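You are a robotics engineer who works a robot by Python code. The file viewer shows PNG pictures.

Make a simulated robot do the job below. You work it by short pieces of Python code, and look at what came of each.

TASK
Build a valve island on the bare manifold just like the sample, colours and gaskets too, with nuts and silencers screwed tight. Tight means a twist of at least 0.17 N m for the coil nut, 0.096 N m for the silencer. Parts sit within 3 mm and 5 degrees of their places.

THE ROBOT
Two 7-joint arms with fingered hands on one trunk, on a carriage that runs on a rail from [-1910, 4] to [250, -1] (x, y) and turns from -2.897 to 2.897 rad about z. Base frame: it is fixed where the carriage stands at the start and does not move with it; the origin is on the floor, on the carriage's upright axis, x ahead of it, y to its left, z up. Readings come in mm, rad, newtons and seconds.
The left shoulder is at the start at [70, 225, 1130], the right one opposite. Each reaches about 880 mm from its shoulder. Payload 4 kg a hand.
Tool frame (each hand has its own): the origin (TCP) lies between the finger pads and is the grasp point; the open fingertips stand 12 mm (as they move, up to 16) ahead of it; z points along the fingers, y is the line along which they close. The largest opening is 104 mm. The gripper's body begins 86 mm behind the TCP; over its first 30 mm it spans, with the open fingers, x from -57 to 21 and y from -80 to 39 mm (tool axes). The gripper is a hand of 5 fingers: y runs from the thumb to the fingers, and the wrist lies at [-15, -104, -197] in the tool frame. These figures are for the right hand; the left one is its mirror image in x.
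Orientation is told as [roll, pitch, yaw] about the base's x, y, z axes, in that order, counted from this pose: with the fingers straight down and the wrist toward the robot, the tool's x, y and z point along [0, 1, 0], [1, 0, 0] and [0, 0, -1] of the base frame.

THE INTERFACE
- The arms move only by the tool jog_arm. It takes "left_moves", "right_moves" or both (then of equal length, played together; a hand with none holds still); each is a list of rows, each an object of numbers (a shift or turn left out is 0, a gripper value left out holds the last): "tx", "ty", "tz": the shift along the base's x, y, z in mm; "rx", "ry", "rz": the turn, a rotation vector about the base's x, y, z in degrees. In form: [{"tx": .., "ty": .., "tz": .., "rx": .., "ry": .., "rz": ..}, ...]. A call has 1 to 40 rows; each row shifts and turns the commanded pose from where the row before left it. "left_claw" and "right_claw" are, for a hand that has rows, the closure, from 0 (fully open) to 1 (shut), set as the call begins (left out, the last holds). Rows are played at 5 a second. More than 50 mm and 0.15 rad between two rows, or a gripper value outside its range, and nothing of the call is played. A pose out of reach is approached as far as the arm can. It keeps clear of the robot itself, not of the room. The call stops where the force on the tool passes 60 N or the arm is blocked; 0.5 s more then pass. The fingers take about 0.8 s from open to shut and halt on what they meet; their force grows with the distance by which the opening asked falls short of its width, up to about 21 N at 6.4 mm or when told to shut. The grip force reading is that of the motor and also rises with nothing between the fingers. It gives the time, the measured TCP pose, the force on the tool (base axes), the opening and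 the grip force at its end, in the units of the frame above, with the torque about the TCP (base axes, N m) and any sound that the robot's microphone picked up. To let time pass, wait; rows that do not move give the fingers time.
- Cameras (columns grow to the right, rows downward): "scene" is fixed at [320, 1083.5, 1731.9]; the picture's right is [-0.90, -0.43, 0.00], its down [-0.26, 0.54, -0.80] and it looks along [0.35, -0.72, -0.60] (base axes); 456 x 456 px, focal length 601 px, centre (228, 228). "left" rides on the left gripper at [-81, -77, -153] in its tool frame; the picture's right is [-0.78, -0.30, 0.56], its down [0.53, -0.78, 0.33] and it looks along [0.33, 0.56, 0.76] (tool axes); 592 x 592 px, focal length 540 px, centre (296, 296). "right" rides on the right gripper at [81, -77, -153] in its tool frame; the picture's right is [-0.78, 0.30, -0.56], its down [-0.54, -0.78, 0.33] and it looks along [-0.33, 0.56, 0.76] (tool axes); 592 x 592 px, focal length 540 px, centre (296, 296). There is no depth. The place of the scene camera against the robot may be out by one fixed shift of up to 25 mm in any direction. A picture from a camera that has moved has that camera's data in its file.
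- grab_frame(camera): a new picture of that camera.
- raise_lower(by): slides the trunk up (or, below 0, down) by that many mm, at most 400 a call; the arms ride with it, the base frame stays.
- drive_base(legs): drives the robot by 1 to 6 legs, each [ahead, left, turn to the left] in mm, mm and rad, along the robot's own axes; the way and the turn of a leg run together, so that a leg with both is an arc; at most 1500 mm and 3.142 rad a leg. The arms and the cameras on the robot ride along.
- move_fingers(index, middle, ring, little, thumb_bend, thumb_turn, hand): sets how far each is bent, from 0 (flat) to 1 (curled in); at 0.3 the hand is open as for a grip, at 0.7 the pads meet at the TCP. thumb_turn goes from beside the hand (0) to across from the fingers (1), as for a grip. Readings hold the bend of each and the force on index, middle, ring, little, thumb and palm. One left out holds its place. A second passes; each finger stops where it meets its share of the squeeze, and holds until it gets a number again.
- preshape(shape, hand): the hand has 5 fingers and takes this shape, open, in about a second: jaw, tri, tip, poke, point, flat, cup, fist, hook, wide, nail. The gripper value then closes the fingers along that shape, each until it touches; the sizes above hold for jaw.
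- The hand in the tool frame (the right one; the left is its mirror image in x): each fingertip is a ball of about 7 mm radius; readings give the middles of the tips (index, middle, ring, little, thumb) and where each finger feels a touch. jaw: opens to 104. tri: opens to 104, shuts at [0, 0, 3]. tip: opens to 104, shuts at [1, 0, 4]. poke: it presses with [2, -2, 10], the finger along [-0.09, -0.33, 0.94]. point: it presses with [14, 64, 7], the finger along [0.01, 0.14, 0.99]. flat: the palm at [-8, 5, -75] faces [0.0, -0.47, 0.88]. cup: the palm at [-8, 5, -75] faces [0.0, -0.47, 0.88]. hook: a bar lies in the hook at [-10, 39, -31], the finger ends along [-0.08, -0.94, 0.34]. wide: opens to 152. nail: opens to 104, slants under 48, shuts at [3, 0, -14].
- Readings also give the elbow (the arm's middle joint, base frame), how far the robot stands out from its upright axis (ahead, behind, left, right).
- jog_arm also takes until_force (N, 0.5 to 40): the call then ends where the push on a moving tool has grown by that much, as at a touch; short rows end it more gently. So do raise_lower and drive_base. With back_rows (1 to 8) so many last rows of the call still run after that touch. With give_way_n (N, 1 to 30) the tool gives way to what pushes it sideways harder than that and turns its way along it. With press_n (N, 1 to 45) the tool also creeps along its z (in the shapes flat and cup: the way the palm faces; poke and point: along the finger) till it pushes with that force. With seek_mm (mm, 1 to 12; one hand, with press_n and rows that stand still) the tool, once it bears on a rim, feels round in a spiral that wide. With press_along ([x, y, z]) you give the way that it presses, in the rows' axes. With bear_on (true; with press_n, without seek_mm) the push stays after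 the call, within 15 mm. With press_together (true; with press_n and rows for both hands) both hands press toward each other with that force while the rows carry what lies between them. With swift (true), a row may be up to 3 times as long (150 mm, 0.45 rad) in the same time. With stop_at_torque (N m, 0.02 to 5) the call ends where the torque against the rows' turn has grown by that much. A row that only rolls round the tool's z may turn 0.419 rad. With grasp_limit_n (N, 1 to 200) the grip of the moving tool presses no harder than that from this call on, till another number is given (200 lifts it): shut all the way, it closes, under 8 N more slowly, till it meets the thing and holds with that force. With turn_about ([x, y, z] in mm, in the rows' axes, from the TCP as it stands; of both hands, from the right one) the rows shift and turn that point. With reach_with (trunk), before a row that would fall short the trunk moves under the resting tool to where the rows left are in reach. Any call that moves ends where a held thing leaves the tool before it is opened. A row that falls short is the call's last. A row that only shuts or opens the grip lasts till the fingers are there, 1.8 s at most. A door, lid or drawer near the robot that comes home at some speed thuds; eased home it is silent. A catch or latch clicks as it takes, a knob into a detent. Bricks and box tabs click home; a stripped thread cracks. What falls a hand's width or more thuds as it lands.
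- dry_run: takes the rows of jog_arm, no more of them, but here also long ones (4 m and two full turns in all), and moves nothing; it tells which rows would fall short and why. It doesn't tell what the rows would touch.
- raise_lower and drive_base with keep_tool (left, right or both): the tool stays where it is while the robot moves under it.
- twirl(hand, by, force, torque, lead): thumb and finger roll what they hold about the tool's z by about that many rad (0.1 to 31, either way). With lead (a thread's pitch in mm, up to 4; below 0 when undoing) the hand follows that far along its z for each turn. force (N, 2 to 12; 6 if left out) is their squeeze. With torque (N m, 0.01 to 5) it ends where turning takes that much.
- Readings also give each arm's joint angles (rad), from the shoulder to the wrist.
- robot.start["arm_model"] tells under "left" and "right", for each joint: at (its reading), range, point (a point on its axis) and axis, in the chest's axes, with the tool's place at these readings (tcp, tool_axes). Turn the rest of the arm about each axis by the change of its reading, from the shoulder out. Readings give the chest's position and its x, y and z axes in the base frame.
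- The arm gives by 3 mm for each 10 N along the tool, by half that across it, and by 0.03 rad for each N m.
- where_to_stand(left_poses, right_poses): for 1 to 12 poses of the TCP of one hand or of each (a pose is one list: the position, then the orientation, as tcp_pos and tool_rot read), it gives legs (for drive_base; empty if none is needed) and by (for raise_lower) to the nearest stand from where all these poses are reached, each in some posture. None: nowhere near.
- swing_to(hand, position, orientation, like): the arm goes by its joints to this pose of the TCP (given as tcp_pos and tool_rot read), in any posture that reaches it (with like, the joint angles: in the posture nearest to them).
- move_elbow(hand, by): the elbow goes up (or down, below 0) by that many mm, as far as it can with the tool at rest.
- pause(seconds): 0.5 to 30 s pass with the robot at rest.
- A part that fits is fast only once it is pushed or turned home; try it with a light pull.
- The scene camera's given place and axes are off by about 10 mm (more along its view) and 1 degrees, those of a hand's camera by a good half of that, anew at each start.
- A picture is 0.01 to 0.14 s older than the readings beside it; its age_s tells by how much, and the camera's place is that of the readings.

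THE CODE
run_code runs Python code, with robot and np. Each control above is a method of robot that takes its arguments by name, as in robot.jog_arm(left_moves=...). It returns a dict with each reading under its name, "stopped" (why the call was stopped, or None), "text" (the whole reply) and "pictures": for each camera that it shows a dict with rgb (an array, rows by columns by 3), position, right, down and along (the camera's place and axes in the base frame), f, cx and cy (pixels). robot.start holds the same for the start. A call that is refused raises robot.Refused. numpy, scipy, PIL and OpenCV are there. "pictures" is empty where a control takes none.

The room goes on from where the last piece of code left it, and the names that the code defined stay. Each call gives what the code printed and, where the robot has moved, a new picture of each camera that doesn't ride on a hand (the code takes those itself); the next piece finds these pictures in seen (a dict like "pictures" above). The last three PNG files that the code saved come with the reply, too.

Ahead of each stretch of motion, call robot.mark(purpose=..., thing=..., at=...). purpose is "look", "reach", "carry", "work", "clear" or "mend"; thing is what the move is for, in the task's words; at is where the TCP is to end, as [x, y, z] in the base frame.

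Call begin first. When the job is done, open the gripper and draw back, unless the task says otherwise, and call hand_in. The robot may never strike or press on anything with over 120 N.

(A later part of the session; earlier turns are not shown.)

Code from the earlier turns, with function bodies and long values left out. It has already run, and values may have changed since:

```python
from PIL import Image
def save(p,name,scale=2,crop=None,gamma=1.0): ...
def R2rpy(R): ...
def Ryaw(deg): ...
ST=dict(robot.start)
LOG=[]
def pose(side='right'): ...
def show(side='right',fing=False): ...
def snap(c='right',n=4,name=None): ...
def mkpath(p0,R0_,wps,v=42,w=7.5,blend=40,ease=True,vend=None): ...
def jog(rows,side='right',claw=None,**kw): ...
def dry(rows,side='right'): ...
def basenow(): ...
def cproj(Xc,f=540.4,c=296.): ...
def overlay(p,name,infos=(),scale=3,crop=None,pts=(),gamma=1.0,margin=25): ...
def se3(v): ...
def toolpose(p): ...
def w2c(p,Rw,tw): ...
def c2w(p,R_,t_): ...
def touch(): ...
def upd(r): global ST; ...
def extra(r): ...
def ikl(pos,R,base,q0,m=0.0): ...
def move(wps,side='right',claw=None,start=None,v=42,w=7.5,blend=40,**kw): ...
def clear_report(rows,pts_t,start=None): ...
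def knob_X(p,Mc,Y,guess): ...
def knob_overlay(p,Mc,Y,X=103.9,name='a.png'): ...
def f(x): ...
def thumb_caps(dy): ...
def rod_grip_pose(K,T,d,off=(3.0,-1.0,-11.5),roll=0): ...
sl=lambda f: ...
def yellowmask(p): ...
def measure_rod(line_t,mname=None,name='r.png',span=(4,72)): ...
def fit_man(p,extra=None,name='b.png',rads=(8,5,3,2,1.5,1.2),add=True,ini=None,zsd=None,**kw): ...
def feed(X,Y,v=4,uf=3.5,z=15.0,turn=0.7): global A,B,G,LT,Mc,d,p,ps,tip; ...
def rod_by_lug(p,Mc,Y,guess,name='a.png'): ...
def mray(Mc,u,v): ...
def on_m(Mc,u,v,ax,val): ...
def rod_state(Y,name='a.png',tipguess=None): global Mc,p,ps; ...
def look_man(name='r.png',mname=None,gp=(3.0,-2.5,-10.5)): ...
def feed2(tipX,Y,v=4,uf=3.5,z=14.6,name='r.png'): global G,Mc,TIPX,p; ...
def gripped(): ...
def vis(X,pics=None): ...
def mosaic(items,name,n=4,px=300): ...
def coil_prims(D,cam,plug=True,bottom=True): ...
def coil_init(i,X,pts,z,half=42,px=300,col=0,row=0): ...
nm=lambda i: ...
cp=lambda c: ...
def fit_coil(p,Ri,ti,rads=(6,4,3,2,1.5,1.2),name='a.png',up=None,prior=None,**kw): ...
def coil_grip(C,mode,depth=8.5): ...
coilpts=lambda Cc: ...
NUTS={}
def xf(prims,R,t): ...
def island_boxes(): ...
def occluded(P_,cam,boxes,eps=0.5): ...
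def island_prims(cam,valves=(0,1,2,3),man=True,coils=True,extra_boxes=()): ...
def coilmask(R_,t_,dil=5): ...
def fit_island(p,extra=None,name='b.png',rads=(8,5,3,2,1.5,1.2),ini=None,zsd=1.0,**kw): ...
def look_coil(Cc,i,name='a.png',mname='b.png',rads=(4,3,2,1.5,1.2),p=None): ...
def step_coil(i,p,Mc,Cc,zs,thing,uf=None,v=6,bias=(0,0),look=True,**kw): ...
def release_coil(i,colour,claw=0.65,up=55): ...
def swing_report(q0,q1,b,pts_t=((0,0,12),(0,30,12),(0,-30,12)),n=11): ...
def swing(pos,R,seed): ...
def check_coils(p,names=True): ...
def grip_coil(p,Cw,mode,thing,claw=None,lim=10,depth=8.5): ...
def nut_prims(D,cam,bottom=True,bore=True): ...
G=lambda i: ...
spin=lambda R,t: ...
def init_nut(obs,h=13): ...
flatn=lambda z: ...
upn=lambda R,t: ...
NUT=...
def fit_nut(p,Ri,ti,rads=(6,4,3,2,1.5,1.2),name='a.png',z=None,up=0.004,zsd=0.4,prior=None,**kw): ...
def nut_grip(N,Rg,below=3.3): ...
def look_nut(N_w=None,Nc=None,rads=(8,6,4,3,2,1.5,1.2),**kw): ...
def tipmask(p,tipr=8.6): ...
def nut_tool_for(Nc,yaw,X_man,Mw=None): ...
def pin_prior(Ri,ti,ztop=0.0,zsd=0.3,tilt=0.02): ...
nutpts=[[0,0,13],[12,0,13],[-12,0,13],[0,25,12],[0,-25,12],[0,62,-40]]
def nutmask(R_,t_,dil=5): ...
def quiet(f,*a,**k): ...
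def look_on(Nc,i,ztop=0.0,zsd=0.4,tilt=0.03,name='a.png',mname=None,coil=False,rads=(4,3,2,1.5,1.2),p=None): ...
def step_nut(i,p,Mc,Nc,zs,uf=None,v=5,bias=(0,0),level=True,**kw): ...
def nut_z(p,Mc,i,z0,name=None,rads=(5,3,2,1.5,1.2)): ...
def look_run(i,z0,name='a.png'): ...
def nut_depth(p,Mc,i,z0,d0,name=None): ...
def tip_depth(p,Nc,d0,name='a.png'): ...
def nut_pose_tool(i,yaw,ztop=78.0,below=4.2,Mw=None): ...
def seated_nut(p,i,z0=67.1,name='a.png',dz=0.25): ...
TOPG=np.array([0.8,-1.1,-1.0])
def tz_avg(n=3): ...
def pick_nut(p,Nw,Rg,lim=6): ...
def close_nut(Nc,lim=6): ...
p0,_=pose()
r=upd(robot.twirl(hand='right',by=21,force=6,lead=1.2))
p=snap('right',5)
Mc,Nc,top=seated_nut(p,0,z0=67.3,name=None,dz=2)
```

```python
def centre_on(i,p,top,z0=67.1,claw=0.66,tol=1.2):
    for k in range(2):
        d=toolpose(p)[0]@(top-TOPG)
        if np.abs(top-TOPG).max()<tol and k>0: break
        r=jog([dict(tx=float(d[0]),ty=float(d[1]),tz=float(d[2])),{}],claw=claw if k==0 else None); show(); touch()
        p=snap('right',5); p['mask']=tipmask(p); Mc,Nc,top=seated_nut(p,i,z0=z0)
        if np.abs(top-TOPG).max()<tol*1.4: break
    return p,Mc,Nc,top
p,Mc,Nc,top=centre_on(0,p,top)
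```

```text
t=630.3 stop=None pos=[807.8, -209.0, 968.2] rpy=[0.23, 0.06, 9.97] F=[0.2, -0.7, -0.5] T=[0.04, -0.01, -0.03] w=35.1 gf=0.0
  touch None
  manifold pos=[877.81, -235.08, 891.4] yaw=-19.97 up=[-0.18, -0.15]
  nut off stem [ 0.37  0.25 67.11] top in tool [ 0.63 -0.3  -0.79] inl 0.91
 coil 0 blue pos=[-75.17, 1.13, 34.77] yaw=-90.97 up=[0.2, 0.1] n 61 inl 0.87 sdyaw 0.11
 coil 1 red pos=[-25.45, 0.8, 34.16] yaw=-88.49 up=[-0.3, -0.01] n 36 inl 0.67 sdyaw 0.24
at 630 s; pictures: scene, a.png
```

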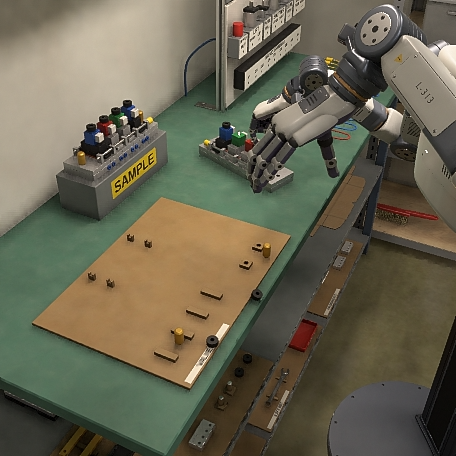

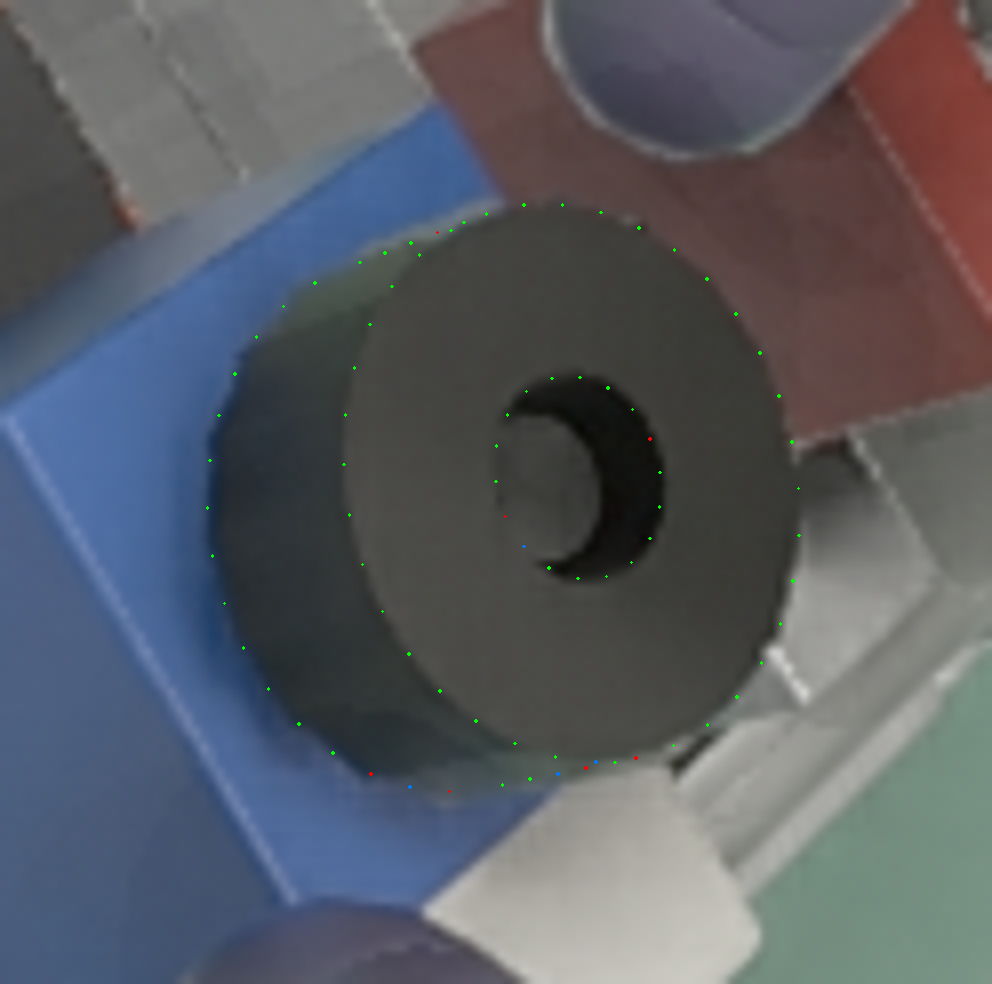

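```python
def tighten(i,target,step=3.0,n=13,first=True,lim=200):
    if first:
        r=jog([{}]*5,claw=1.0,grasp_limit_n=lim); show(); touch()
    r=jog([{'rz':-step}]*n,stop_at_torque=target); show(fing=True); touch(); extra(r)
    return tz_avg(2)
T=tighten(0,0.2)
p=snap('right',4); p['mask']=tipmask(p); Mc,Nc,top=seated_nut(p,0)
```

```text
t=632.4 stop=None pos=[807.6, -209.0, 968.2] rpy=[0.23, 0.06, 9.85] F=[-0.6, -0.6, 0.9] T=[0.02, 0.03, -0.04] w=17.6 gf=21.4
  touch [[2.4, 12.8, 4.4], None, None, None, [0.3, -10.7, 2.3]]
t=635.0 stop=stopped in row 9 (right hand): the torque grew by the amount asked; the commanded pose is now the measured one pos=[808.0, -207.3, 968.0] rpy=[0.4, -0.34, -12.49] F=[-1.7, -1.4, 0.0] T=[-0.01, 0.01, 0.24] w=16.2 gf=21.7
  tips=[[1.9, 16.4, 3.4], [-9.3, -3.0, -59.5], [-25.2, -4.1, -66.6], [-36.5, -5.1, -71.0], [-2.3, -16.6, 3.7]] ff=[22.2, 0.1, 0.1, 0.0, 23.0, 0.0] bend=[0.63, 1.0, 1.0, 1.0, 0.64, 1.0] q=[-0.297, 0.499, 0.646, 2.342, 0.319, -1.716, 0.597] elbow=[473.1, -325.8, 978.1]
  touch [[0.1, 11.8, 4.3], None, None, None, [-1.5, -10.8, 3.6]]
  >> ['stopped in row 9 (right hand): the torque grew by the amount asked; the commanded pose is now the measured one']
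  Tz [0.24, 0.26, -0.02] mean 0.160 F [1.71, -0.23, 0.19]
  manifold pos=[877.34, -234.06, 890.81] yaw=-19.94 up=[0.03, -0.18]
  nut off stem [-0.54 -0.21 67.1 ] top in tool [-1.26 -5.39 -1.29] inl 0.83
 coil 0 blue pos=[-75.88, -0.1, 35.21] yaw=-91.45 up=[0.3, 0.14] n 20 inl 0.95 sdyaw 0.29
 coil 1 red pos=[-25.56, 0.36, 34.14] yaw=-89.18 up=[0.3, 0.11] n 51 inl 0.80 sdyaw 0.15
 coil 2 green pos=[24.47, 1.05, 34.56] yaw=-89.67 up=[-0.68, 0.09] n 54 inl 0.93 sdyaw 0.19
 coil 3 blue pos=[74.9, -0.2, 34.67] yaw=-91.64 up=[-0.47, 0.18] n 42 inl 0.90 sdyaw 0.20
at 637 s; pictures: scene, a.png
```

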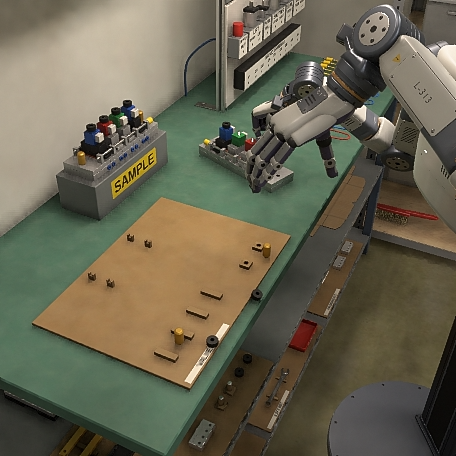

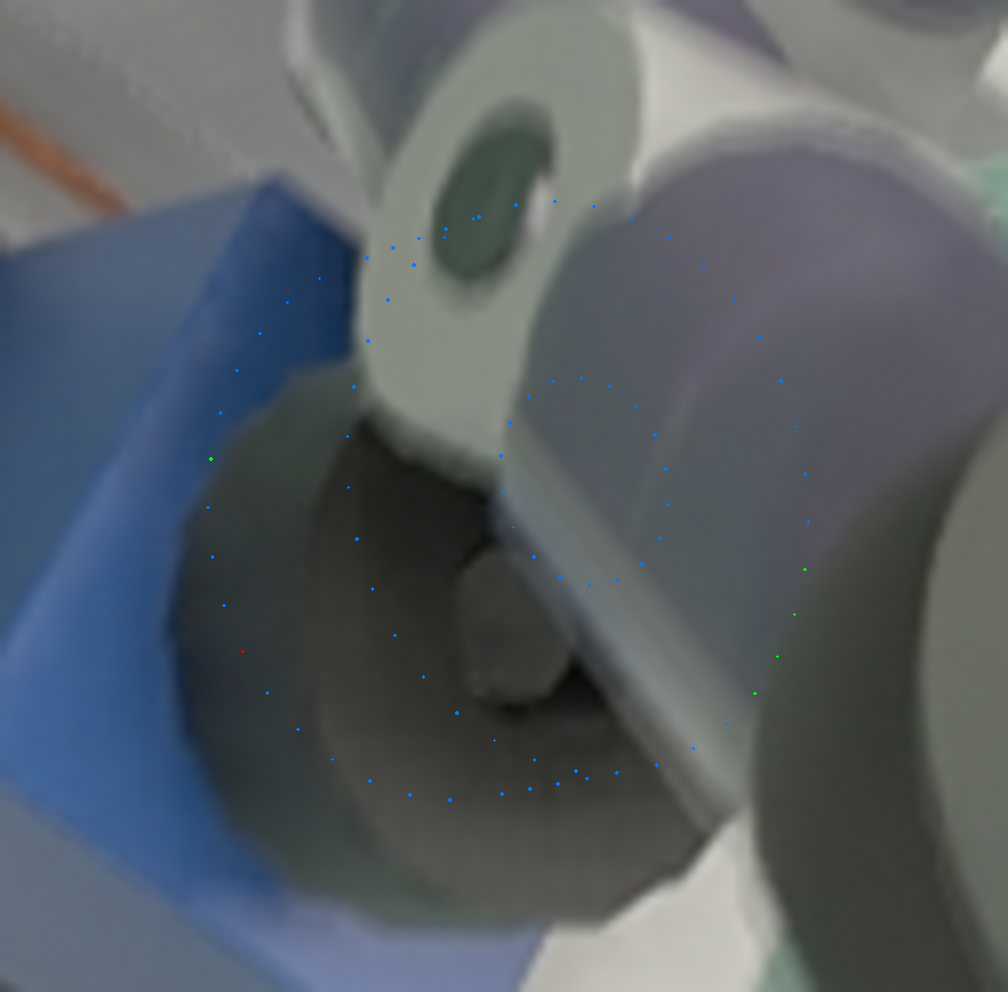

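```python
show(fing=True); touch(); print([l for l in LOG[-1]['text'].split('\n') if not l.startswith('left')]); save(p,'r.png',2,gamma=0.8); ps=snap('scene',6); save(ps,'s.png',7,crop=(185,70,335,200))
```

```text
t=636.0 stop=None pos=[810.6, -206.9, 966.6] rpy=[0.4, -0.34, -12.78] F=[7.1, -1.4, -1.6] T=[0.0, 0.02, -0.02] w=14.7 gf=21.1
  tips=[[1.7, 6.2, 1.6], [-9.3, -3.0, -59.5], [-25.2, -4.1, -66.6], [-36.5, -5.1, -71.0], [13.7, 8.7, -7.3]] ff=[10.0, 0.0, 0.1, 0.1, 0.1, 0.0] bend=[0.71, 1.0, 1.0, 1.0, 0.8, 0.96] q=[-0.293, 0.501, 0.642, 2.337, 0.314, -1.714, 0.6] elbow=[474.6, -326.9, 977.6]
  touch [[3.2, 3.3, -0.7], None, None, None, None]
['t: 636.0', 'right_tcp_pos: [810.6, -206.9, 966.6]', 'right_tool_rot: [0.007, -0.006, -0.223]', 'right_contact_force: [7.1, -1.4, -1.6]', 'right_mean force: [1.71, -0.23, 0.19]', 'right_wrist_torque: [0.0, 0.02, -0.02]', 'right_gripper_width: 14.7', 'right_gripper_force: 21.1', 'right_shape: tip', 'right_bend: [0.71, 1.0, 1.0, 1.0, 0.8, 0.96]', 'right_finger forces: [10.0, 0.0, 0.1, 0.1, 0.1, 0.0]', 'right_fingertips: [[1.7, 6.2, 1.6], [-9.3, -3.0, -59.5], [-25.2, -4.1, -66.6], [-36.5, -5.1, -71.0], [13.7, 8.7, -7.3]]', 'right_touch: [[3.2, 3.3, -0.7], -, -, -, -]', 'right_joint angles: [-0.293, 0.501, 0.642, 2.337, 0.314, -1.714, 0.6]', 'right_elbow: [474.6, -326.9, 977.6]', 'trunk travel left (down, up): [-758.0, 182.0]', 'robot x, y, heading: [244.7, 1.8, 0.612]', 'stands out: [534.0, 2012.0, 1472.0, 555.0]', 'chest position: [246.5, -0.3, 1262.5]', 'chest axes: [[0.8181, 0.5751, -0.0016], [-0.5751, 0.8181, 0.0007], [0.0017, 0.0004, 1.0]]']
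at 637 s; pictures: r.png, s.png
```

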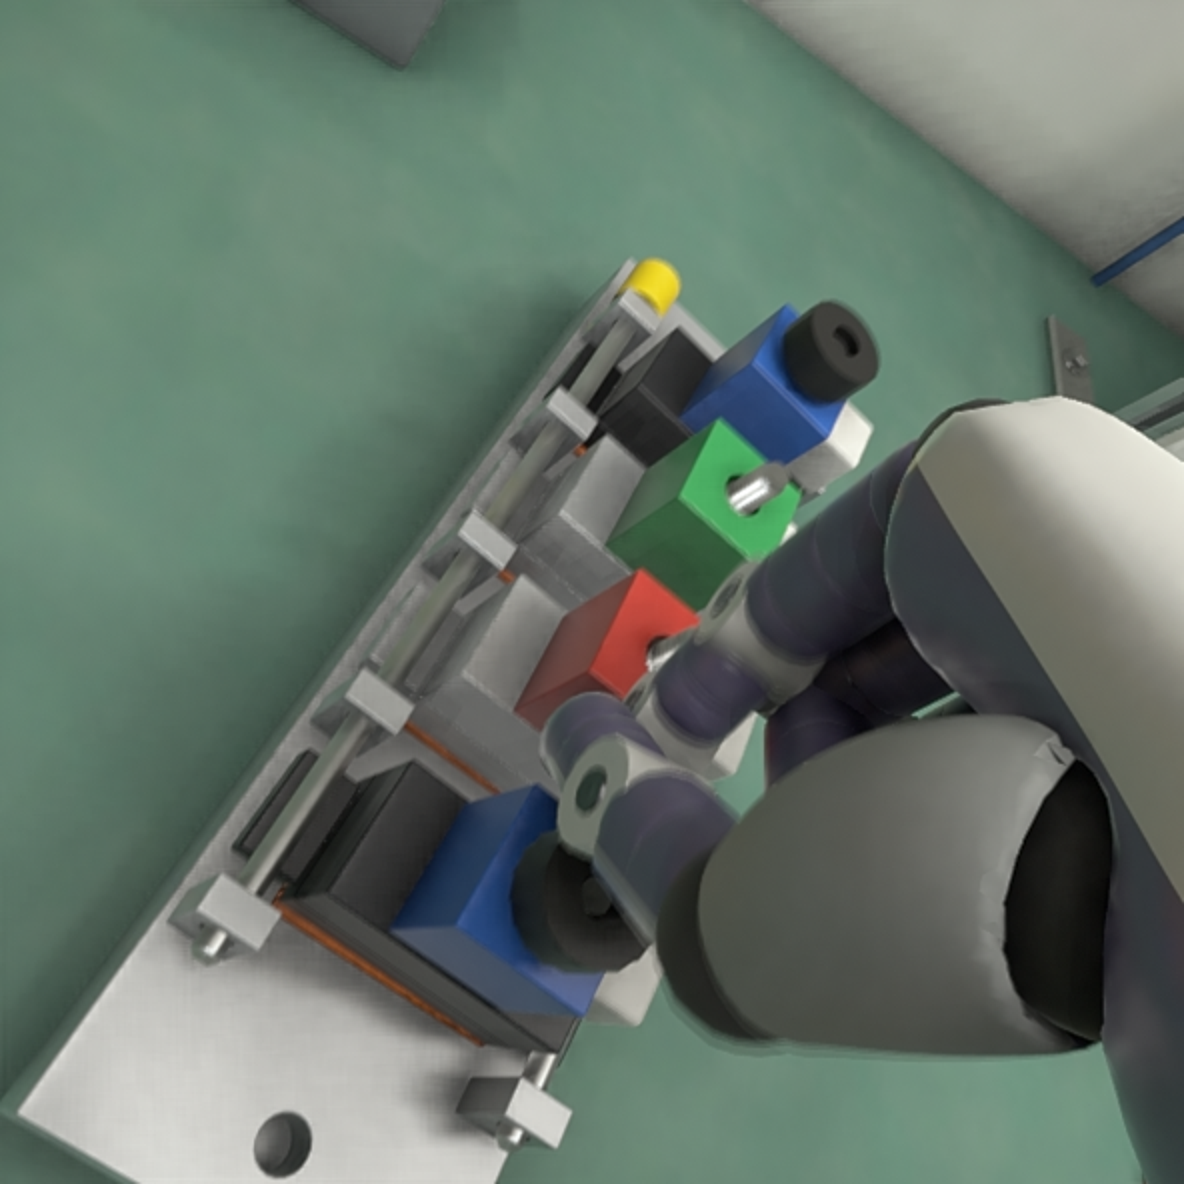

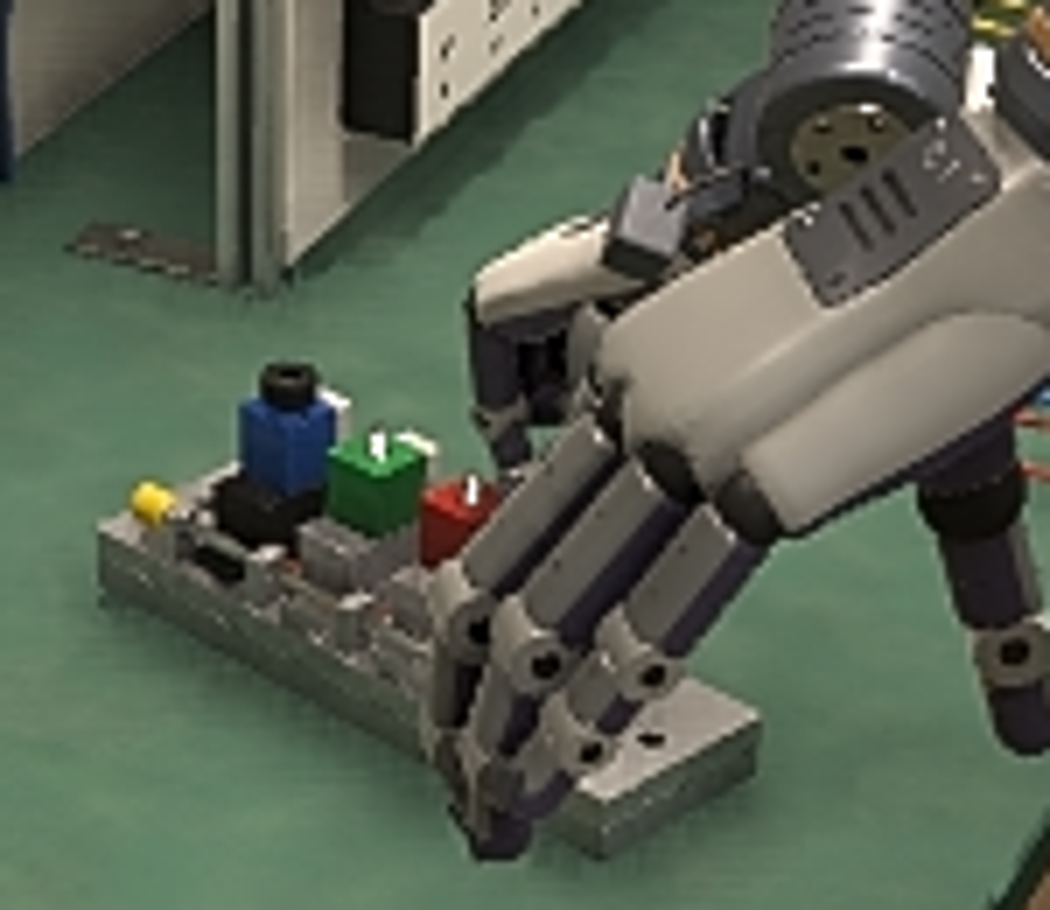

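```python
p0,R0_=pose(); robot.mark(purpose='mend',thing='coil nut',at=[float(p0[0]),float(p0[1]),float(p0[2]+35)])
r=upd(robot.move_fingers(index=0.58,hand='right')); show(fing=True); touch()
p0,R0_=pose()
r=jog([{'tz':6},{'tz':10}]); show(); touch()
move([(p0+[0,0,38],Ryaw(25))],claw=0.65,v=25,blend=8); show(fing=True)
p=snap('right',5); p['mask']=tipmask(p); Mc,Nc,top=seated_nut(p,0); tip_depth(p,Nc,2.5,name=None); save(p,'r.png',2)
```

```text
t=638.5 stop=None pos=[807.9, -207.4, 968.6] rpy=[0.34, -0.23, -12.95] F=[0.2, 0.6, -0.2] T=[0.01, -0.03, 0.02] w=0.0 gf=0.0
  tips=[[5.4, 24.3, 3.3], [-9.3, -3.0, -59.5], [-25.2, -4.1, -66.6], [-36.5, -5.1, -71.0], [5.6, 16.0, -8.4]] ff=[0.1, 0.0, 0.0, 0.0, 0.0, 0.1] bend=[0.57, 1.0, 1.0, 1.0, 0.84, 1.0] q=[-0.295, 0.499, 0.642, 2.342, 0.316, -1.721, 0.602] elbow=[474.5, -322.9, 974.3]
  touch None
t=639.4 stop=None pos=[809.3, -208.7, 984.5] rpy=[0.34, -0.23, -12.95] F=[0.0, -0.6, -0.1] T=[0.01, 0.01, 0.0] w=0.0 gf=0.1
  touch None
t=641.1 stop=None pos=[808.0, -206.5, 1004.5] rpy=[-0.17, -0.11, 25.1] F=[-0.1, -0.5, 0.2] T=[0.01, -0.02, -0.01] w=36.4 gf=0.1
   q [-0.361, 0.627, 0.88, 2.26, 0.913, -1.611, 0.024] elbow [482.7, -363.3, 1010.2] miss [ 0.1  0.9 -2.1]
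t=641.1 stop=None pos=[808.0, -206.5, 1004.5] rpy=[-0.17, -0.11, 25.1] F=[-0.1, -0.5, 0.2] T=[0.01, -0.02, -0.01] w=36.4 gf=0.1
  tips=[[-0.1, 25.1, 4.3], [-9.0, -4.6, -47.2], [-25.0, -6.2, -54.9], [-36.0, -7.6, -62.2], [-0.2, -26.1, 3.0]] ff=[0.0, 0.1, 0.0, 0.0, 0.0, 0.0] bend=[0.55, 0.93, 0.95, 0.96, 0.56, 1.0] q=[-0.361, 0.627, 0.88, 2.26, 0.913, -1.611, 0.024] elbow=[482.7, -363.3, 1010.2]
  manifold pos=[878.36, -234.27, 890.13] yaw=-20.04 up=[-0.27, 0.01]
  nut off stem [ 0.61 -0.85 67.1 ] top in tool [-2.45 -2.31 37.75] inl 0.89
 coil 0 blue pos=[-75.31, 0.05, 35.79] yaw=-90.22 up=[0.04, 0.18] n 58 inl 0.93 sdyaw 0.17
 coil 1 red pos=[-26.19, 0.54, 35.24] yaw=-88.70 up=[-0.36, 0.05] n 70 inl 0.84 sdyaw 0.20
 coil 2 green pos=[26.39, 0.11, 35.05] yaw=-92.39 up=[0.0, 0.19] n 22 inl 0.68 sdyaw 0.47
  stem tip below nut top 2.35 [ 0.03 -0.01  0.    2.35]
at 641 s; pictures: scene, a.png, r.png
```

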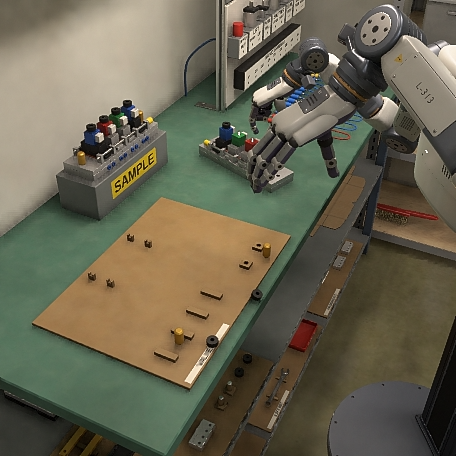

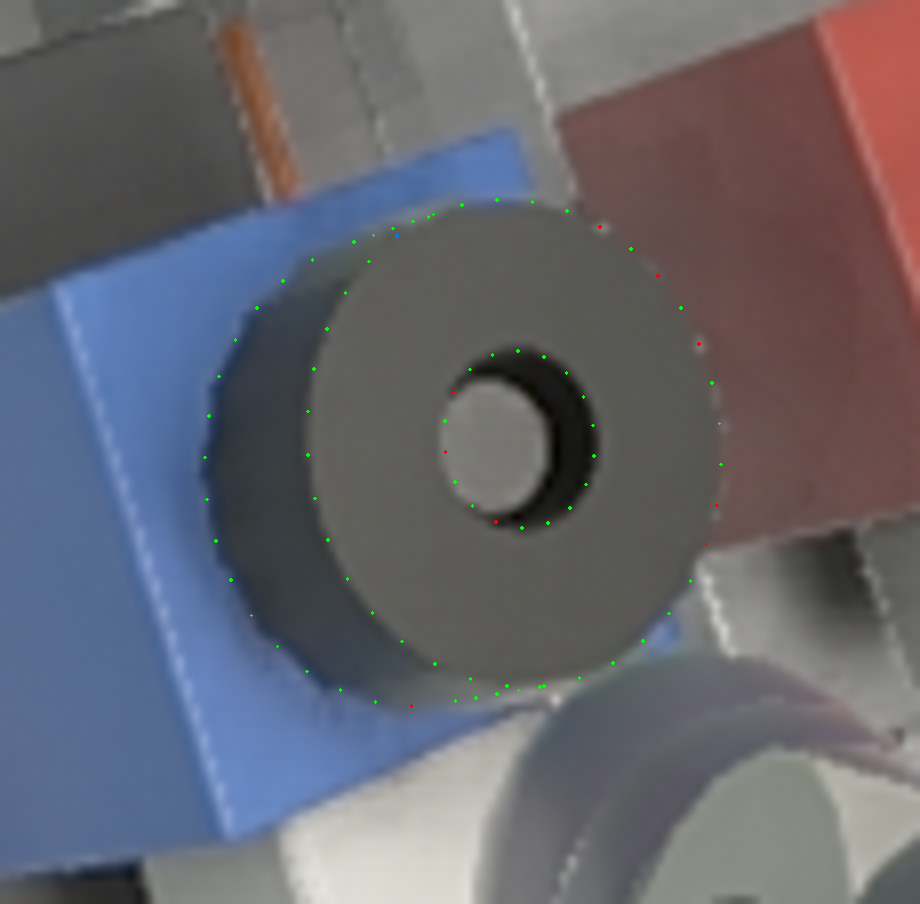

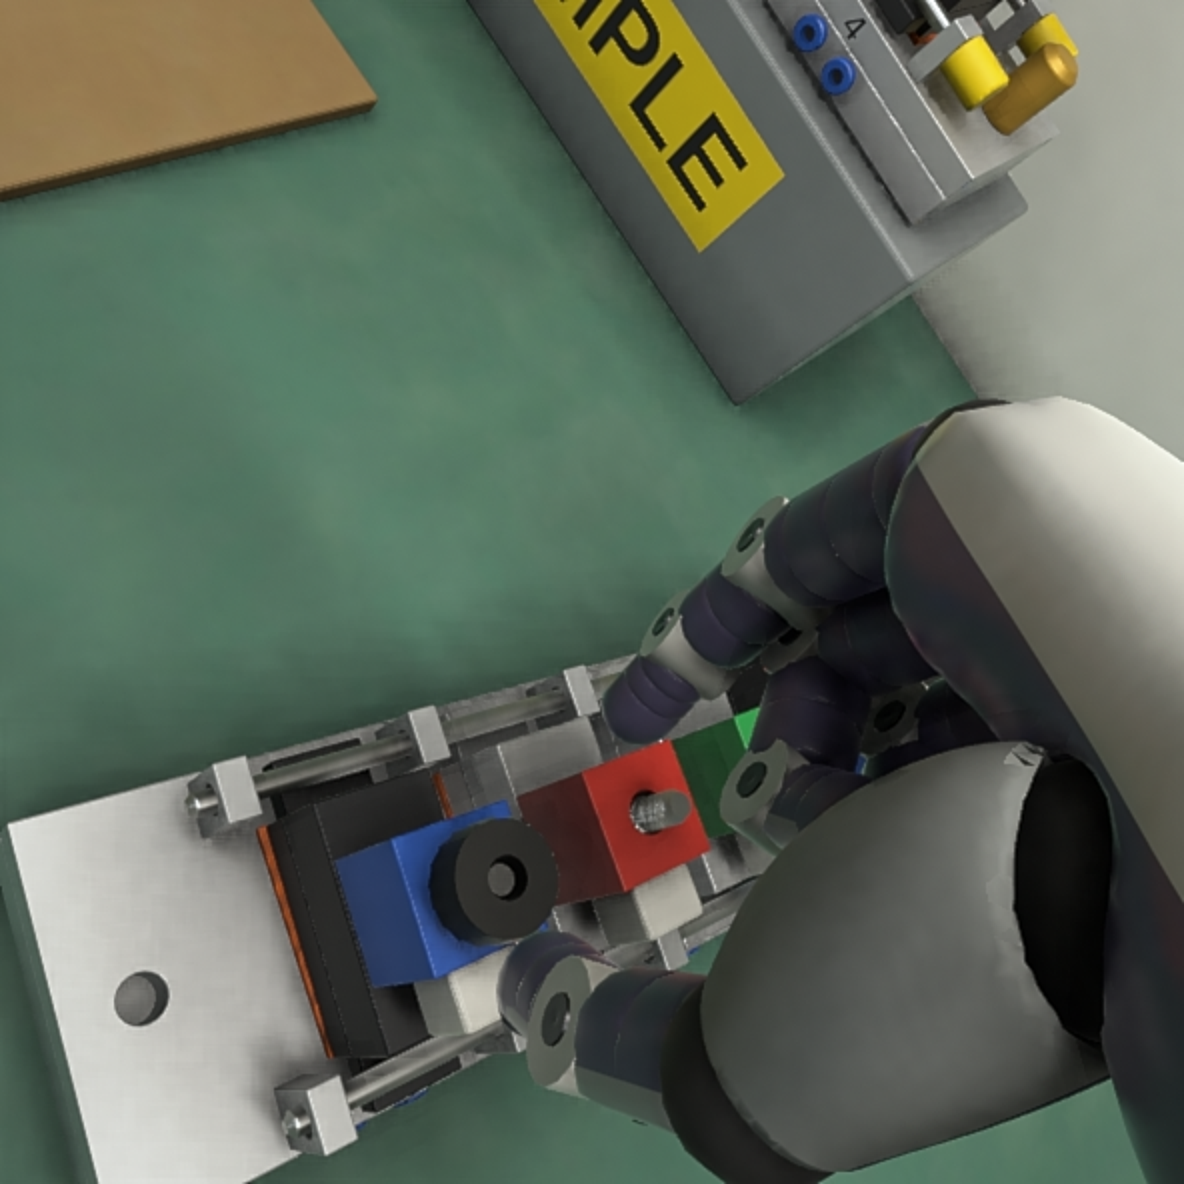

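```python
NUTS[0]=0.25
def rod_tips(p,Mc,name='r.png',xs=(-104,-107,-110,-113)):
    ims=[]
    for y in(36,-36):
        c=cproj(Mc[0]@np.array([-106,y,15])+Mc[1]); crop=(int(c[0]-30),int(c[1]-30),int(c[0]+30),int(c[1]+30))
        overlay(p,'t.png',crop=crop,scale=9,pts=[cproj(Mc[0]@np.array([x,y,15])+Mc[1]) for x in xs]); ims.append(np.array(Image.open('t.png')))
    Image.fromarray(np.hstack(ims)).save(name)
rod_tips(p,Mc)
Cw=NUT['C']; zt=-Cw[0][:,2]; yt=np.array([0,1.,0]); yt-=zt*(yt@zt); yt/=np.linalg.norm(yt); RCn=np.stack([np.cross(yt,zt),yt,zt],1)
PC=nut_grip(Cw,RCn); print(PC,np.degrees(R2rpy(RCn)))
b=basenow(); q0=np.array(ST['right_joint angles'])
for seed in ([0.5,0.6,-0.5,2.0,1.0,-1.3,-0.2],[0.3,0.3,-0.5,2.0,0.7,-1.5,-0.2]):
    qb,e,el=ikl(PC-zt*65,RCn,b,np.array(seed)); q2,e2,el2=ikl(PC,RCn,b,qb); print(qb.round(2),e,el.round(),q2.round(2),e2,el2.round()); swing_report(q0,qb,b,nutpts,n=8)
p0,R0_=pose(); wps=[((770,-80,1000),Ryaw(45)),(PC-zt*65,RCn)]
rows=mkpath(p0,R0_,wps); print(dry(rows)['text'][:100]); clear_report(rows,nutpts)
```

```text
[632.73 236.82 877.47] [-17.63   0.1   89.97]
[ 0.45  0.37 -0.87  2.2   0.31 -1.51  0.02] 0.0 [ 616. -144.  978.] [ 0.38  0.42 -0.89  2.07  0.28 -1.3  -0.02] 0.0 [ 606. -172.  973.]
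[ 808. -206. 1007.] [-0. -0. 25.] [ 485. -364. 1010.] held: sample 220 man 25 zmin 994 | hand: sample 223 man 98 | arm: man 231
[ 805. -135.  974.] [ 2.  2. 32.] [ 502. -336.  992.] held: sample 224 man 38 zmin 961 | hand: sample 209 man 83 | arm: man 194
[793. -60. 952.] [ 2.  2. 41.] [ 521. -306.  978.] held: sample 241 man 70 zmin 939 | hand: sample 217 man 94 | arm: man 173
[772.  15. 940.] [ 1.  2. 50.] [ 541. -274.  969.] held: sample 270 man 139 zmin 926 | hand: sample 238 man 132 | arm: man 164
[742.  85. 935.] [-1.  1. 59.] [ 560. -241.  964.] held: sample 310 man 209 zmin 922 | hand: sample 272 man 175 | arm: man 163
[703. 147. 936.] [-5.  0. 69.] [ 580. -208.  964.] held: sample 363 man 274 zmin 922 | hand: sample 317 man 234 | arm: man 156
[660. 198. 938.] [-11.  -0.  80.] [ 598. -176.  969.] held: sample 411 man 333 zmin 923 | hand: sample 379 man 294 | arm: man 147
[613. 237. 939.] [-18.   0.  90.] [ 616. -144.  978.] held: sample 460 man 383 zmin 923 | hand: sample 448 man 349 | arm: man 145
[ 0.33  0.25 -0.74  2.2   0.24 -1.56 -0.14] 0.0 [ 571. -133.  954.] [ 0.25  0.31 -0.74  2.07  0.23 -1.34 -0.18] 0.0 [ 562. -163.  950.]
[ 808. -206. 1007.] [-0. -0. 25.] [ 485. -364. 1010.] held: sample 220 man 25 zmin 994 | hand: sample 223 man 98 | arm: man 231
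[ 802. -144.  968.] [ 1.  2. 32.] [ 495. -336.  990.] held: sample 227 man 31 zmin 955 | hand: sample 212 man 73 | arm: man 193
[788. -76. 941.] [ 1.  4. 40.] [ 507. -305.  973.] held: sample 245 man 52 zmin 927 | hand: sample 221 man 84 | arm: man 173
[767.  -5. 924.] [ 1.  4. 49.] [ 520. -272.  961.] held: sample 273 man 120 zmin 910 | hand: sample 242 man 113 | arm: man 167
[739.  65. 918.] [-2.  3. 59.] [ 533. -238.  953.] held: sample 312 man 190 zmin 904 | hand: sample 274 man 154 | arm: man 175
[703. 131. 920.] [-5.  2. 69.] [ 546. -203.  949.] held: sample 361 man 258 zmin 906 | hand: sample 317 man 216 | arm: man 183
[661. 189. 928.] [-11.   1.  79.] [ 559. -168.  949.] held: sample 409 man 323 zmin 913 | hand: sample 377 man 284 | arm: man 182
[613. 237. 939.] [-18.   0.  90.] [ 571. -133.  954.] held: sample 460 man 383 zmin 923 | hand: sample 448 man 349 | arm: man 183
every row is in reach
right fingertips at the last pose, as now bent (base frame): [[613.0, 262.0, 9
[ 805. -196. 1004.] [-0.36  0.63  0.86  2.27  0.91 -1.6   0.02] 0.0 [ 485. -363. 1009.] held: sample 223 man 25 zmin 991 | hand: sample 222 man 98 | arm: man 244
[ 794. -159. 1003.] [-0.33  0.64  0.76  2.31  0.92 -1.6   0.03] 0.0 [ 493. -361. 1009.] held: sample 237 man 41 zmin 990 | hand: sample 222 man 104 | arm: man 239
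[ 783. -122. 1001.] [-0.29  0.66  0.65  2.35  0.93 -1.6   0.04] 0.0 [ 506. -357. 1009.] held: sample 252 man 68 zmin 988 | hand: sample 231 man 123 | arm: man 235
[ 771.  -84. 1000.] [-0.24  0.68  0.53  2.37  0.92 -1.59  0.05] 0.0 [ 522. -350. 1008.] held: sample 268 man 90 zmin 987 | hand: sample 242 man 146 | arm: man 230
[755. -49. 994.] [-0.19  0.68  0.39  2.42  0.86 -1.58  0.06] 0.0 [ 531. -341. 1005.] held: sample 289 man 118 zmin 981 | hand: sample 259 man 154 | arm: man 229
[737. -14. 987.] [-0.13  0.67  0.23  2.45  0.77 -1.57  0.07] 0.0 [ 540. -328.  999.] held: sample 312 man 150 zmin 974 | hand: sample 279 man 172 | arm: man 225
[720.  20. 981.] [-0.06  0.64  0.07  2.47  0.68 -1.57  0.07] 0.0 [ 550. -309.  991.] held: sample 335 man 183 zmin 967 | hand: sample 298 man 195 | arm: man 219
[703.  54. 974.] [ 0.01  0.6  -0.1   2.46  0.59 -1.58  0.05] 0.0 [ 558. -285.  981.] held: sample 358 man 217 zmin 960 | hand: sample 319 man 214 | arm: man 211
[686.  90. 968.] [ 0.09  0.54 -0.25  2.45  0.5  -1.59  0.02] 0.0 [ 565. -257.  972.] held: sample 381 man 253 zmin 953 | hand: sample 340 man 238 | arm: man 205
[669. 124. 961.] [ 0.15  0.48 -0.39  2.41  0.41 -1.6  -0.01] 0.0 [ 569. -229.  964.] held: sample 400 man 288 zmin 946 | hand: sample 362 man 265 | arm: man 200
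[652. 159. 954.] [ 0.21  0.41 -0.52  2.36  0.34 -1.59 -0.05] 0.0 [ 571. -199.  959.] held: sample 417 man 326 zmin 939 | hand: sample 385 man 297 | arm: man 201
[635. 193. 948.] [ 0.27  0.34 -0.63  2.3   0.29 -1.58 -0.09] 0.0 [ 572. -170.  955.] held: sample 434 man 362 zmin 932 | hand: sample 412 man 330 | arm: man 207
[618. 228. 941.] [ 0.32  0.28 -0.72  2.22  0.25 -1.56 -0.13] 0.0 [ 573. -142.  954.] held: sample 454 man 399 zmin 925 | hand: sample 442 man 364 | arm: man 217
[613. 237. 939.] [ 0.33  0.26 -0.74  2.2   0.24 -1.56 -0.14] 0.0 [ 572. -134.  954.] held: sample 460 man 409 zmin 923 | hand: sample 448 man 374 | arm: man 219
at 641 s; pictures: scene, t.png, r.png
```

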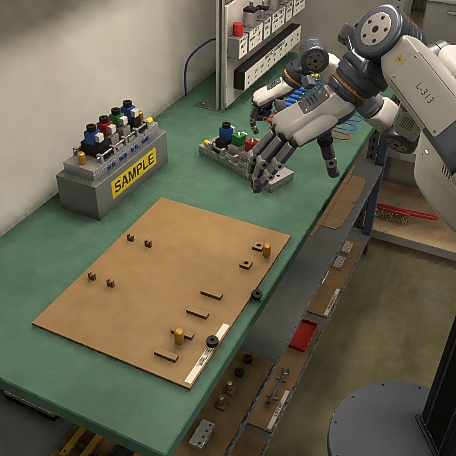

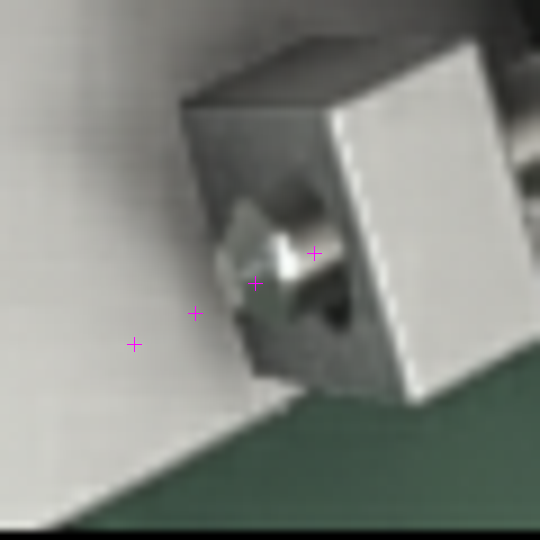

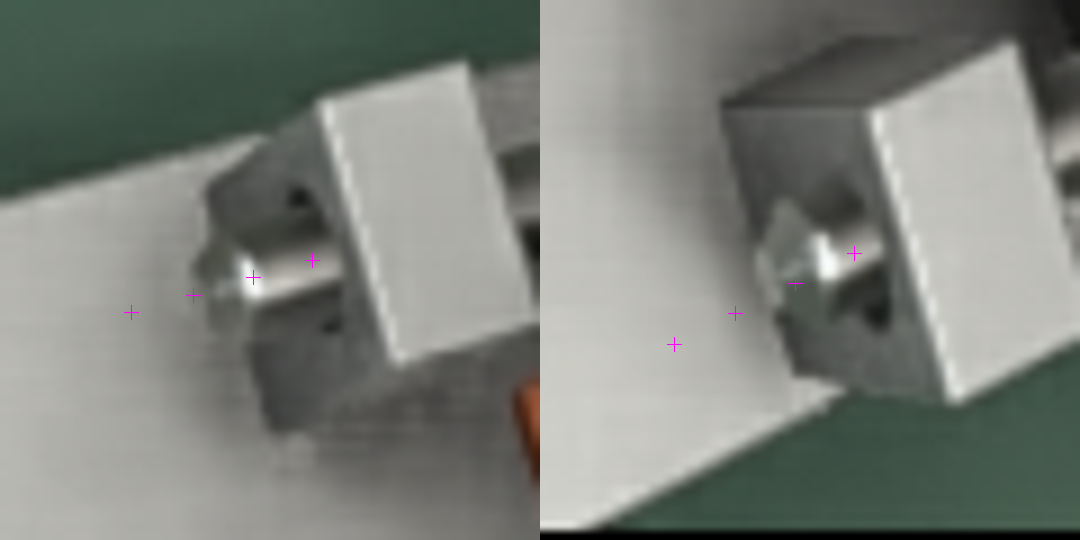

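```python
wps=[((800,-40,1000),Ryaw(55)),((730,150,975),Ryaw(80)),(PC-zt*62,RCn)]
rows=mkpath(p0,R0_,wps); print(dry(rows)['text'][:100]); clear_report(rows,nutpts)
robot.mark(purpose='reach',thing='coil nut',at=[float(v) for v in PC])
move(wps)
p=snap('right',4); p['mask']=tipmask(p); save(p,'r.png',2,gamma=0.8)
Ri,ti=w2c(p,*Cw)
def wprior(p,Ri,ti,Nw,asd=0.01,zsd=0.6):
    def pr(x):
        dR,dt=se3(x); Rw,tw=c2w(p,Ri@dR,ti+Ri@dt); return np.r_[(Rw[:,2]-Nw[0][:,2])/asd,(tw[2]-Nw[1][2])/zsd]
    return pr
Nc=fit_nut(p,Ri,ti,rads=(10,8,6,4,3,2,1.5,1.2),prior=wprior(p,Ri,ti,Cw)); Nw=c2w(p,*Nc)
```

```text
every row is in reach
right fingertips at the last pose, as now bent (base frame): [[614.0, 262.0, 9
[ 807. -194. 1004.] [-0.35  0.63  0.85  2.26  0.92 -1.6   0.02] 0.0 [ 488. -364. 1010.] held: sample 221 man 25 zmin 991 | hand: sample 218 man 98 | arm: man 243
[ 805. -153. 1003.] [-0.3   0.67  0.73  2.27  0.94 -1.59  0.01] 0.0 [ 506. -361. 1012.] held: sample 227 man 47 zmin 990 | hand: sample 210 man 110 | arm: man 232
[ 803. -112. 1002.] [-0.23  0.71  0.59  2.27  0.96 -1.57 -0.01] 0.0 [ 529. -355. 1015.] held: sample 234 man 71 zmin 989 | hand: sample 209 man 137 | arm: man 221
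[ 801.  -70. 1001.] [-0.13  0.74  0.44  2.25  0.98 -1.56 -0.03] 0.0 [ 555. -344. 1018.] held: sample 241 man 93 zmin 988 | hand: sample 211 man 140 | arm: man 209
[796. -30. 999.] [-0.02  0.74  0.29  2.23  0.98 -1.56 -0.05] 0.0 [ 577. -327. 1017.] held: sample 252 man 123 zmin 986 | hand: sample 216 man 152 | arm: man 197
[782.   9. 994.] [ 0.07  0.72  0.15  2.23  0.95 -1.56 -0.05] 0.0 [ 591. -306. 1011.] held: sample 271 man 156 zmin 981 | hand: sample 231 man 172 | arm: man 188
[768.  47. 989.] [ 0.16  0.67  0.01  2.21  0.91 -1.57 -0.06] 0.0 [ 603. -281. 1004.] held: sample 290 man 192 zmin 976 | hand: sample 247 man 196 | arm: man 177
[754.  85. 984.] [ 0.25  0.61 -0.11  2.18  0.88 -1.58 -0.08] 0.0 [ 614. -252.  998.] held: sample 310 man 228 zmin 971 | hand: sample 263 man 218 | arm: man 167
[739. 125. 978.] [ 0.33  0.55 -0.23  2.14  0.85 -1.58 -0.11] 0.0 [ 622. -221.  993.] held: sample 330 man 267 zmin 965 | hand: sample 280 man 245 | arm: man 160
[719. 158. 971.] [ 0.37  0.49 -0.33  2.13  0.79 -1.57 -0.13] 0.0 [ 622. -196.  987.] held: sample 352 man 302 zmin 958 | hand: sample 305 man 273 | arm: man 162
[687. 182. 961.] [ 0.36  0.43 -0.46  2.18  0.63 -1.56 -0.11] 0.0 [ 612. -181.  978.] held: sample 383 man 333 zmin 946 | hand: sample 348 man 300 | arm: man 173
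[655. 206. 950.] [ 0.36  0.38 -0.59  2.2   0.47 -1.55 -0.1 ] 0.0 [ 600. -164.  969.] held: sample 415 man 365 zmin 935 | hand: sample 392 man 329 | arm: man 186
[624. 230. 940.] [ 0.36  0.31 -0.73  2.2   0.31 -1.54 -0.1 ] 0.0 [ 588. -145.  962.] held: sample 449 man 399 zmin 924 | hand: sample 436 man 362 | arm: man 202
[614. 237. 937.] [ 0.36  0.29 -0.78  2.19  0.26 -1.54 -0.1 ] 0.0 [ 584. -139.  960.] held: sample 459 man 409 zmin 921 | hand: sample 447 man 373 | arm: man 208
t=644.4 stop=None pos=[612.1, 235.5, 939.3] rpy=[-17.42, 0.11, 89.78] F=[0.2, -0.6, -0.4] T=[-0.02, 0.02, 0.0] w=36.4 gf=0.1
   q [0.4, 0.321, -0.819, 2.203, 0.279, -1.539, -0.038] elbow [598.1, -141.2, 962.4] miss [-1.85 -1.43  2.74]
  view 207 n 78 / 80 med 0.146 inl 0.87
 nut pos=[635.77, 235.56, 866.64] yaw=-0.00 up=[-17.06, 0.39] [0.17 0.14 0.38] [0.33 0.32]
   tool pos=[-1.59, -0.44, 76.73] xaxis=[-1.0, 0.004, 0.0] zaxis=[-0.0, 0.004, -1.0]
at 644 s; pictures: scene, r.png, a.png
```

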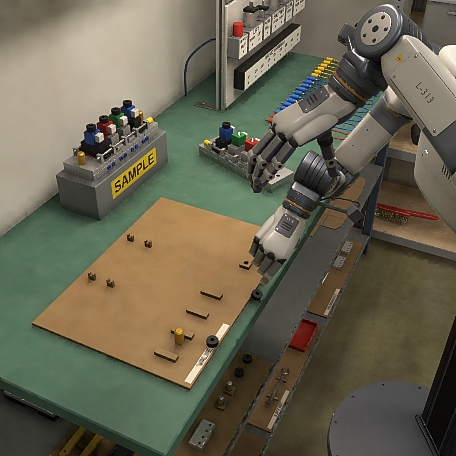

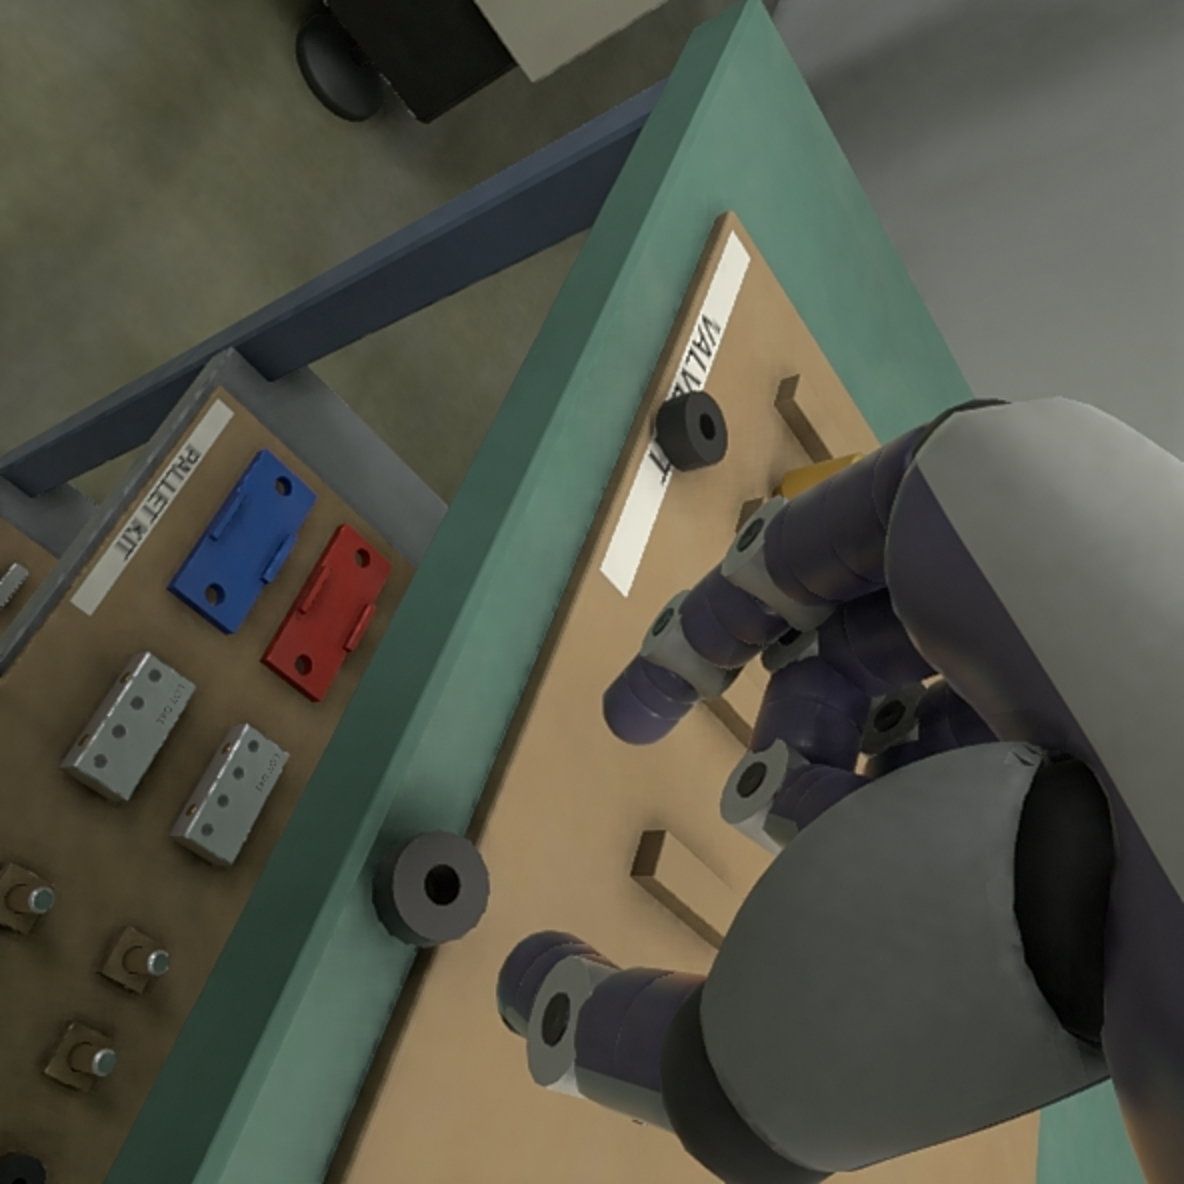

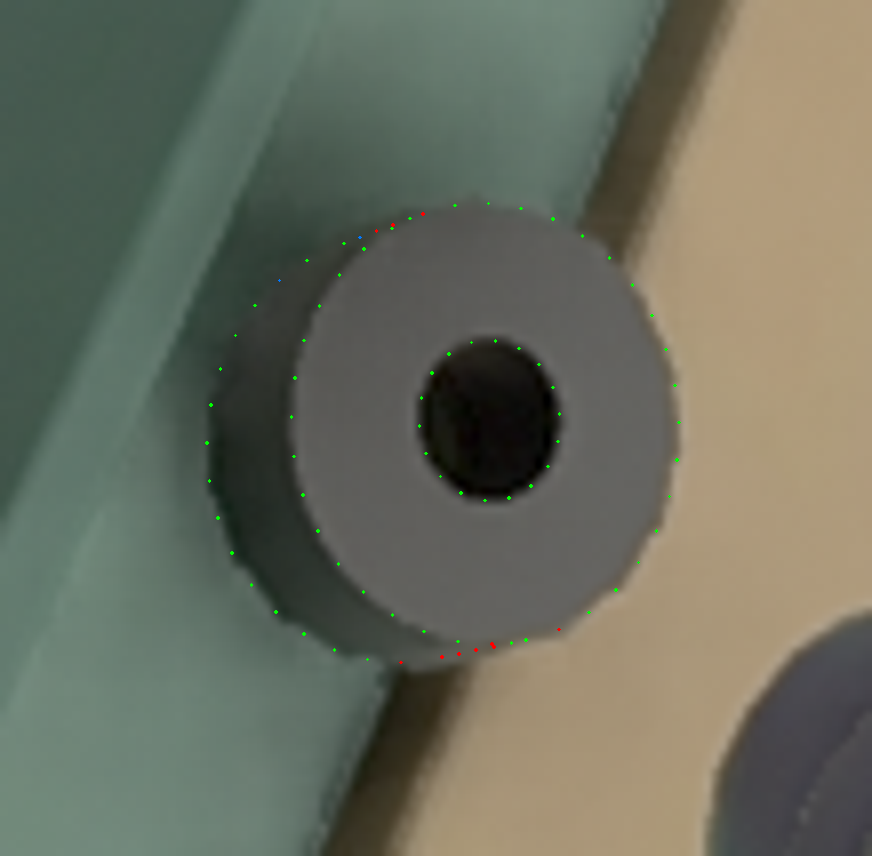

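```python
p,Nc=pick_nut(p,Nw,RCn); show(fing=True)
```

```text
t=645.9 stop=None pos=[632.4, 236.6, 877.9] rpy=[-17.65, 0.0, 90.18] F=[-0.6, 0.2, -0.4] T=[0.03, 0.03, 0.01] w=36.4 gf=0.1
   q [0.325, 0.382, -0.826, 2.068, 0.26, -1.311, -0.086] elbow [591.1, -166.9, 960.2] miss [ 0.27 -0.02 -1.01]
  touch None
  view 208 n 74 / 80 med 0.259 inl 0.85
 nut pos=[635.49, 236.07, 866.76] yaw=-0.00 up=[-16.93, 0.26] [0.15 0.12 0.25] [0.21 0.21]
   tool pos=[0.23, -0.82, 11.34] xaxis=[-1.0, -0.004, 0.007] zaxis=[-0.007, 0.005, -1.0]
top in tool [ 0.15 -0.77  0.44] error [-0.45  0.43  0.34]
t=645.9 stop=None pos=[632.4, 236.6, 877.9] rpy=[-17.65, 0.0, 90.18] F=[-0.6, 0.2, -0.4] T=[0.03, 0.03, 0.01] w=36.4 gf=0.1
  tips=[[-0.1, 25.1, 4.3], [-9.0, -4.6, -47.2], [-25.0, -6.2, -54.9], [-36.0, -7.6, -62.2], [-0.2, -26.1, 3.0]] ff=[0.0, 0.0, 0.1, 0.1, 0.0, 0.0] bend=[0.55, 0.93, 0.95, 0.96, 0.56, 1.0] q=[0.325, 0.382, -0.826, 2.068, 0.26, -1.311, -0.086] elbow=[591.1, -166.9, 960.2]
at 646 s; pictures: scene, a.png
```

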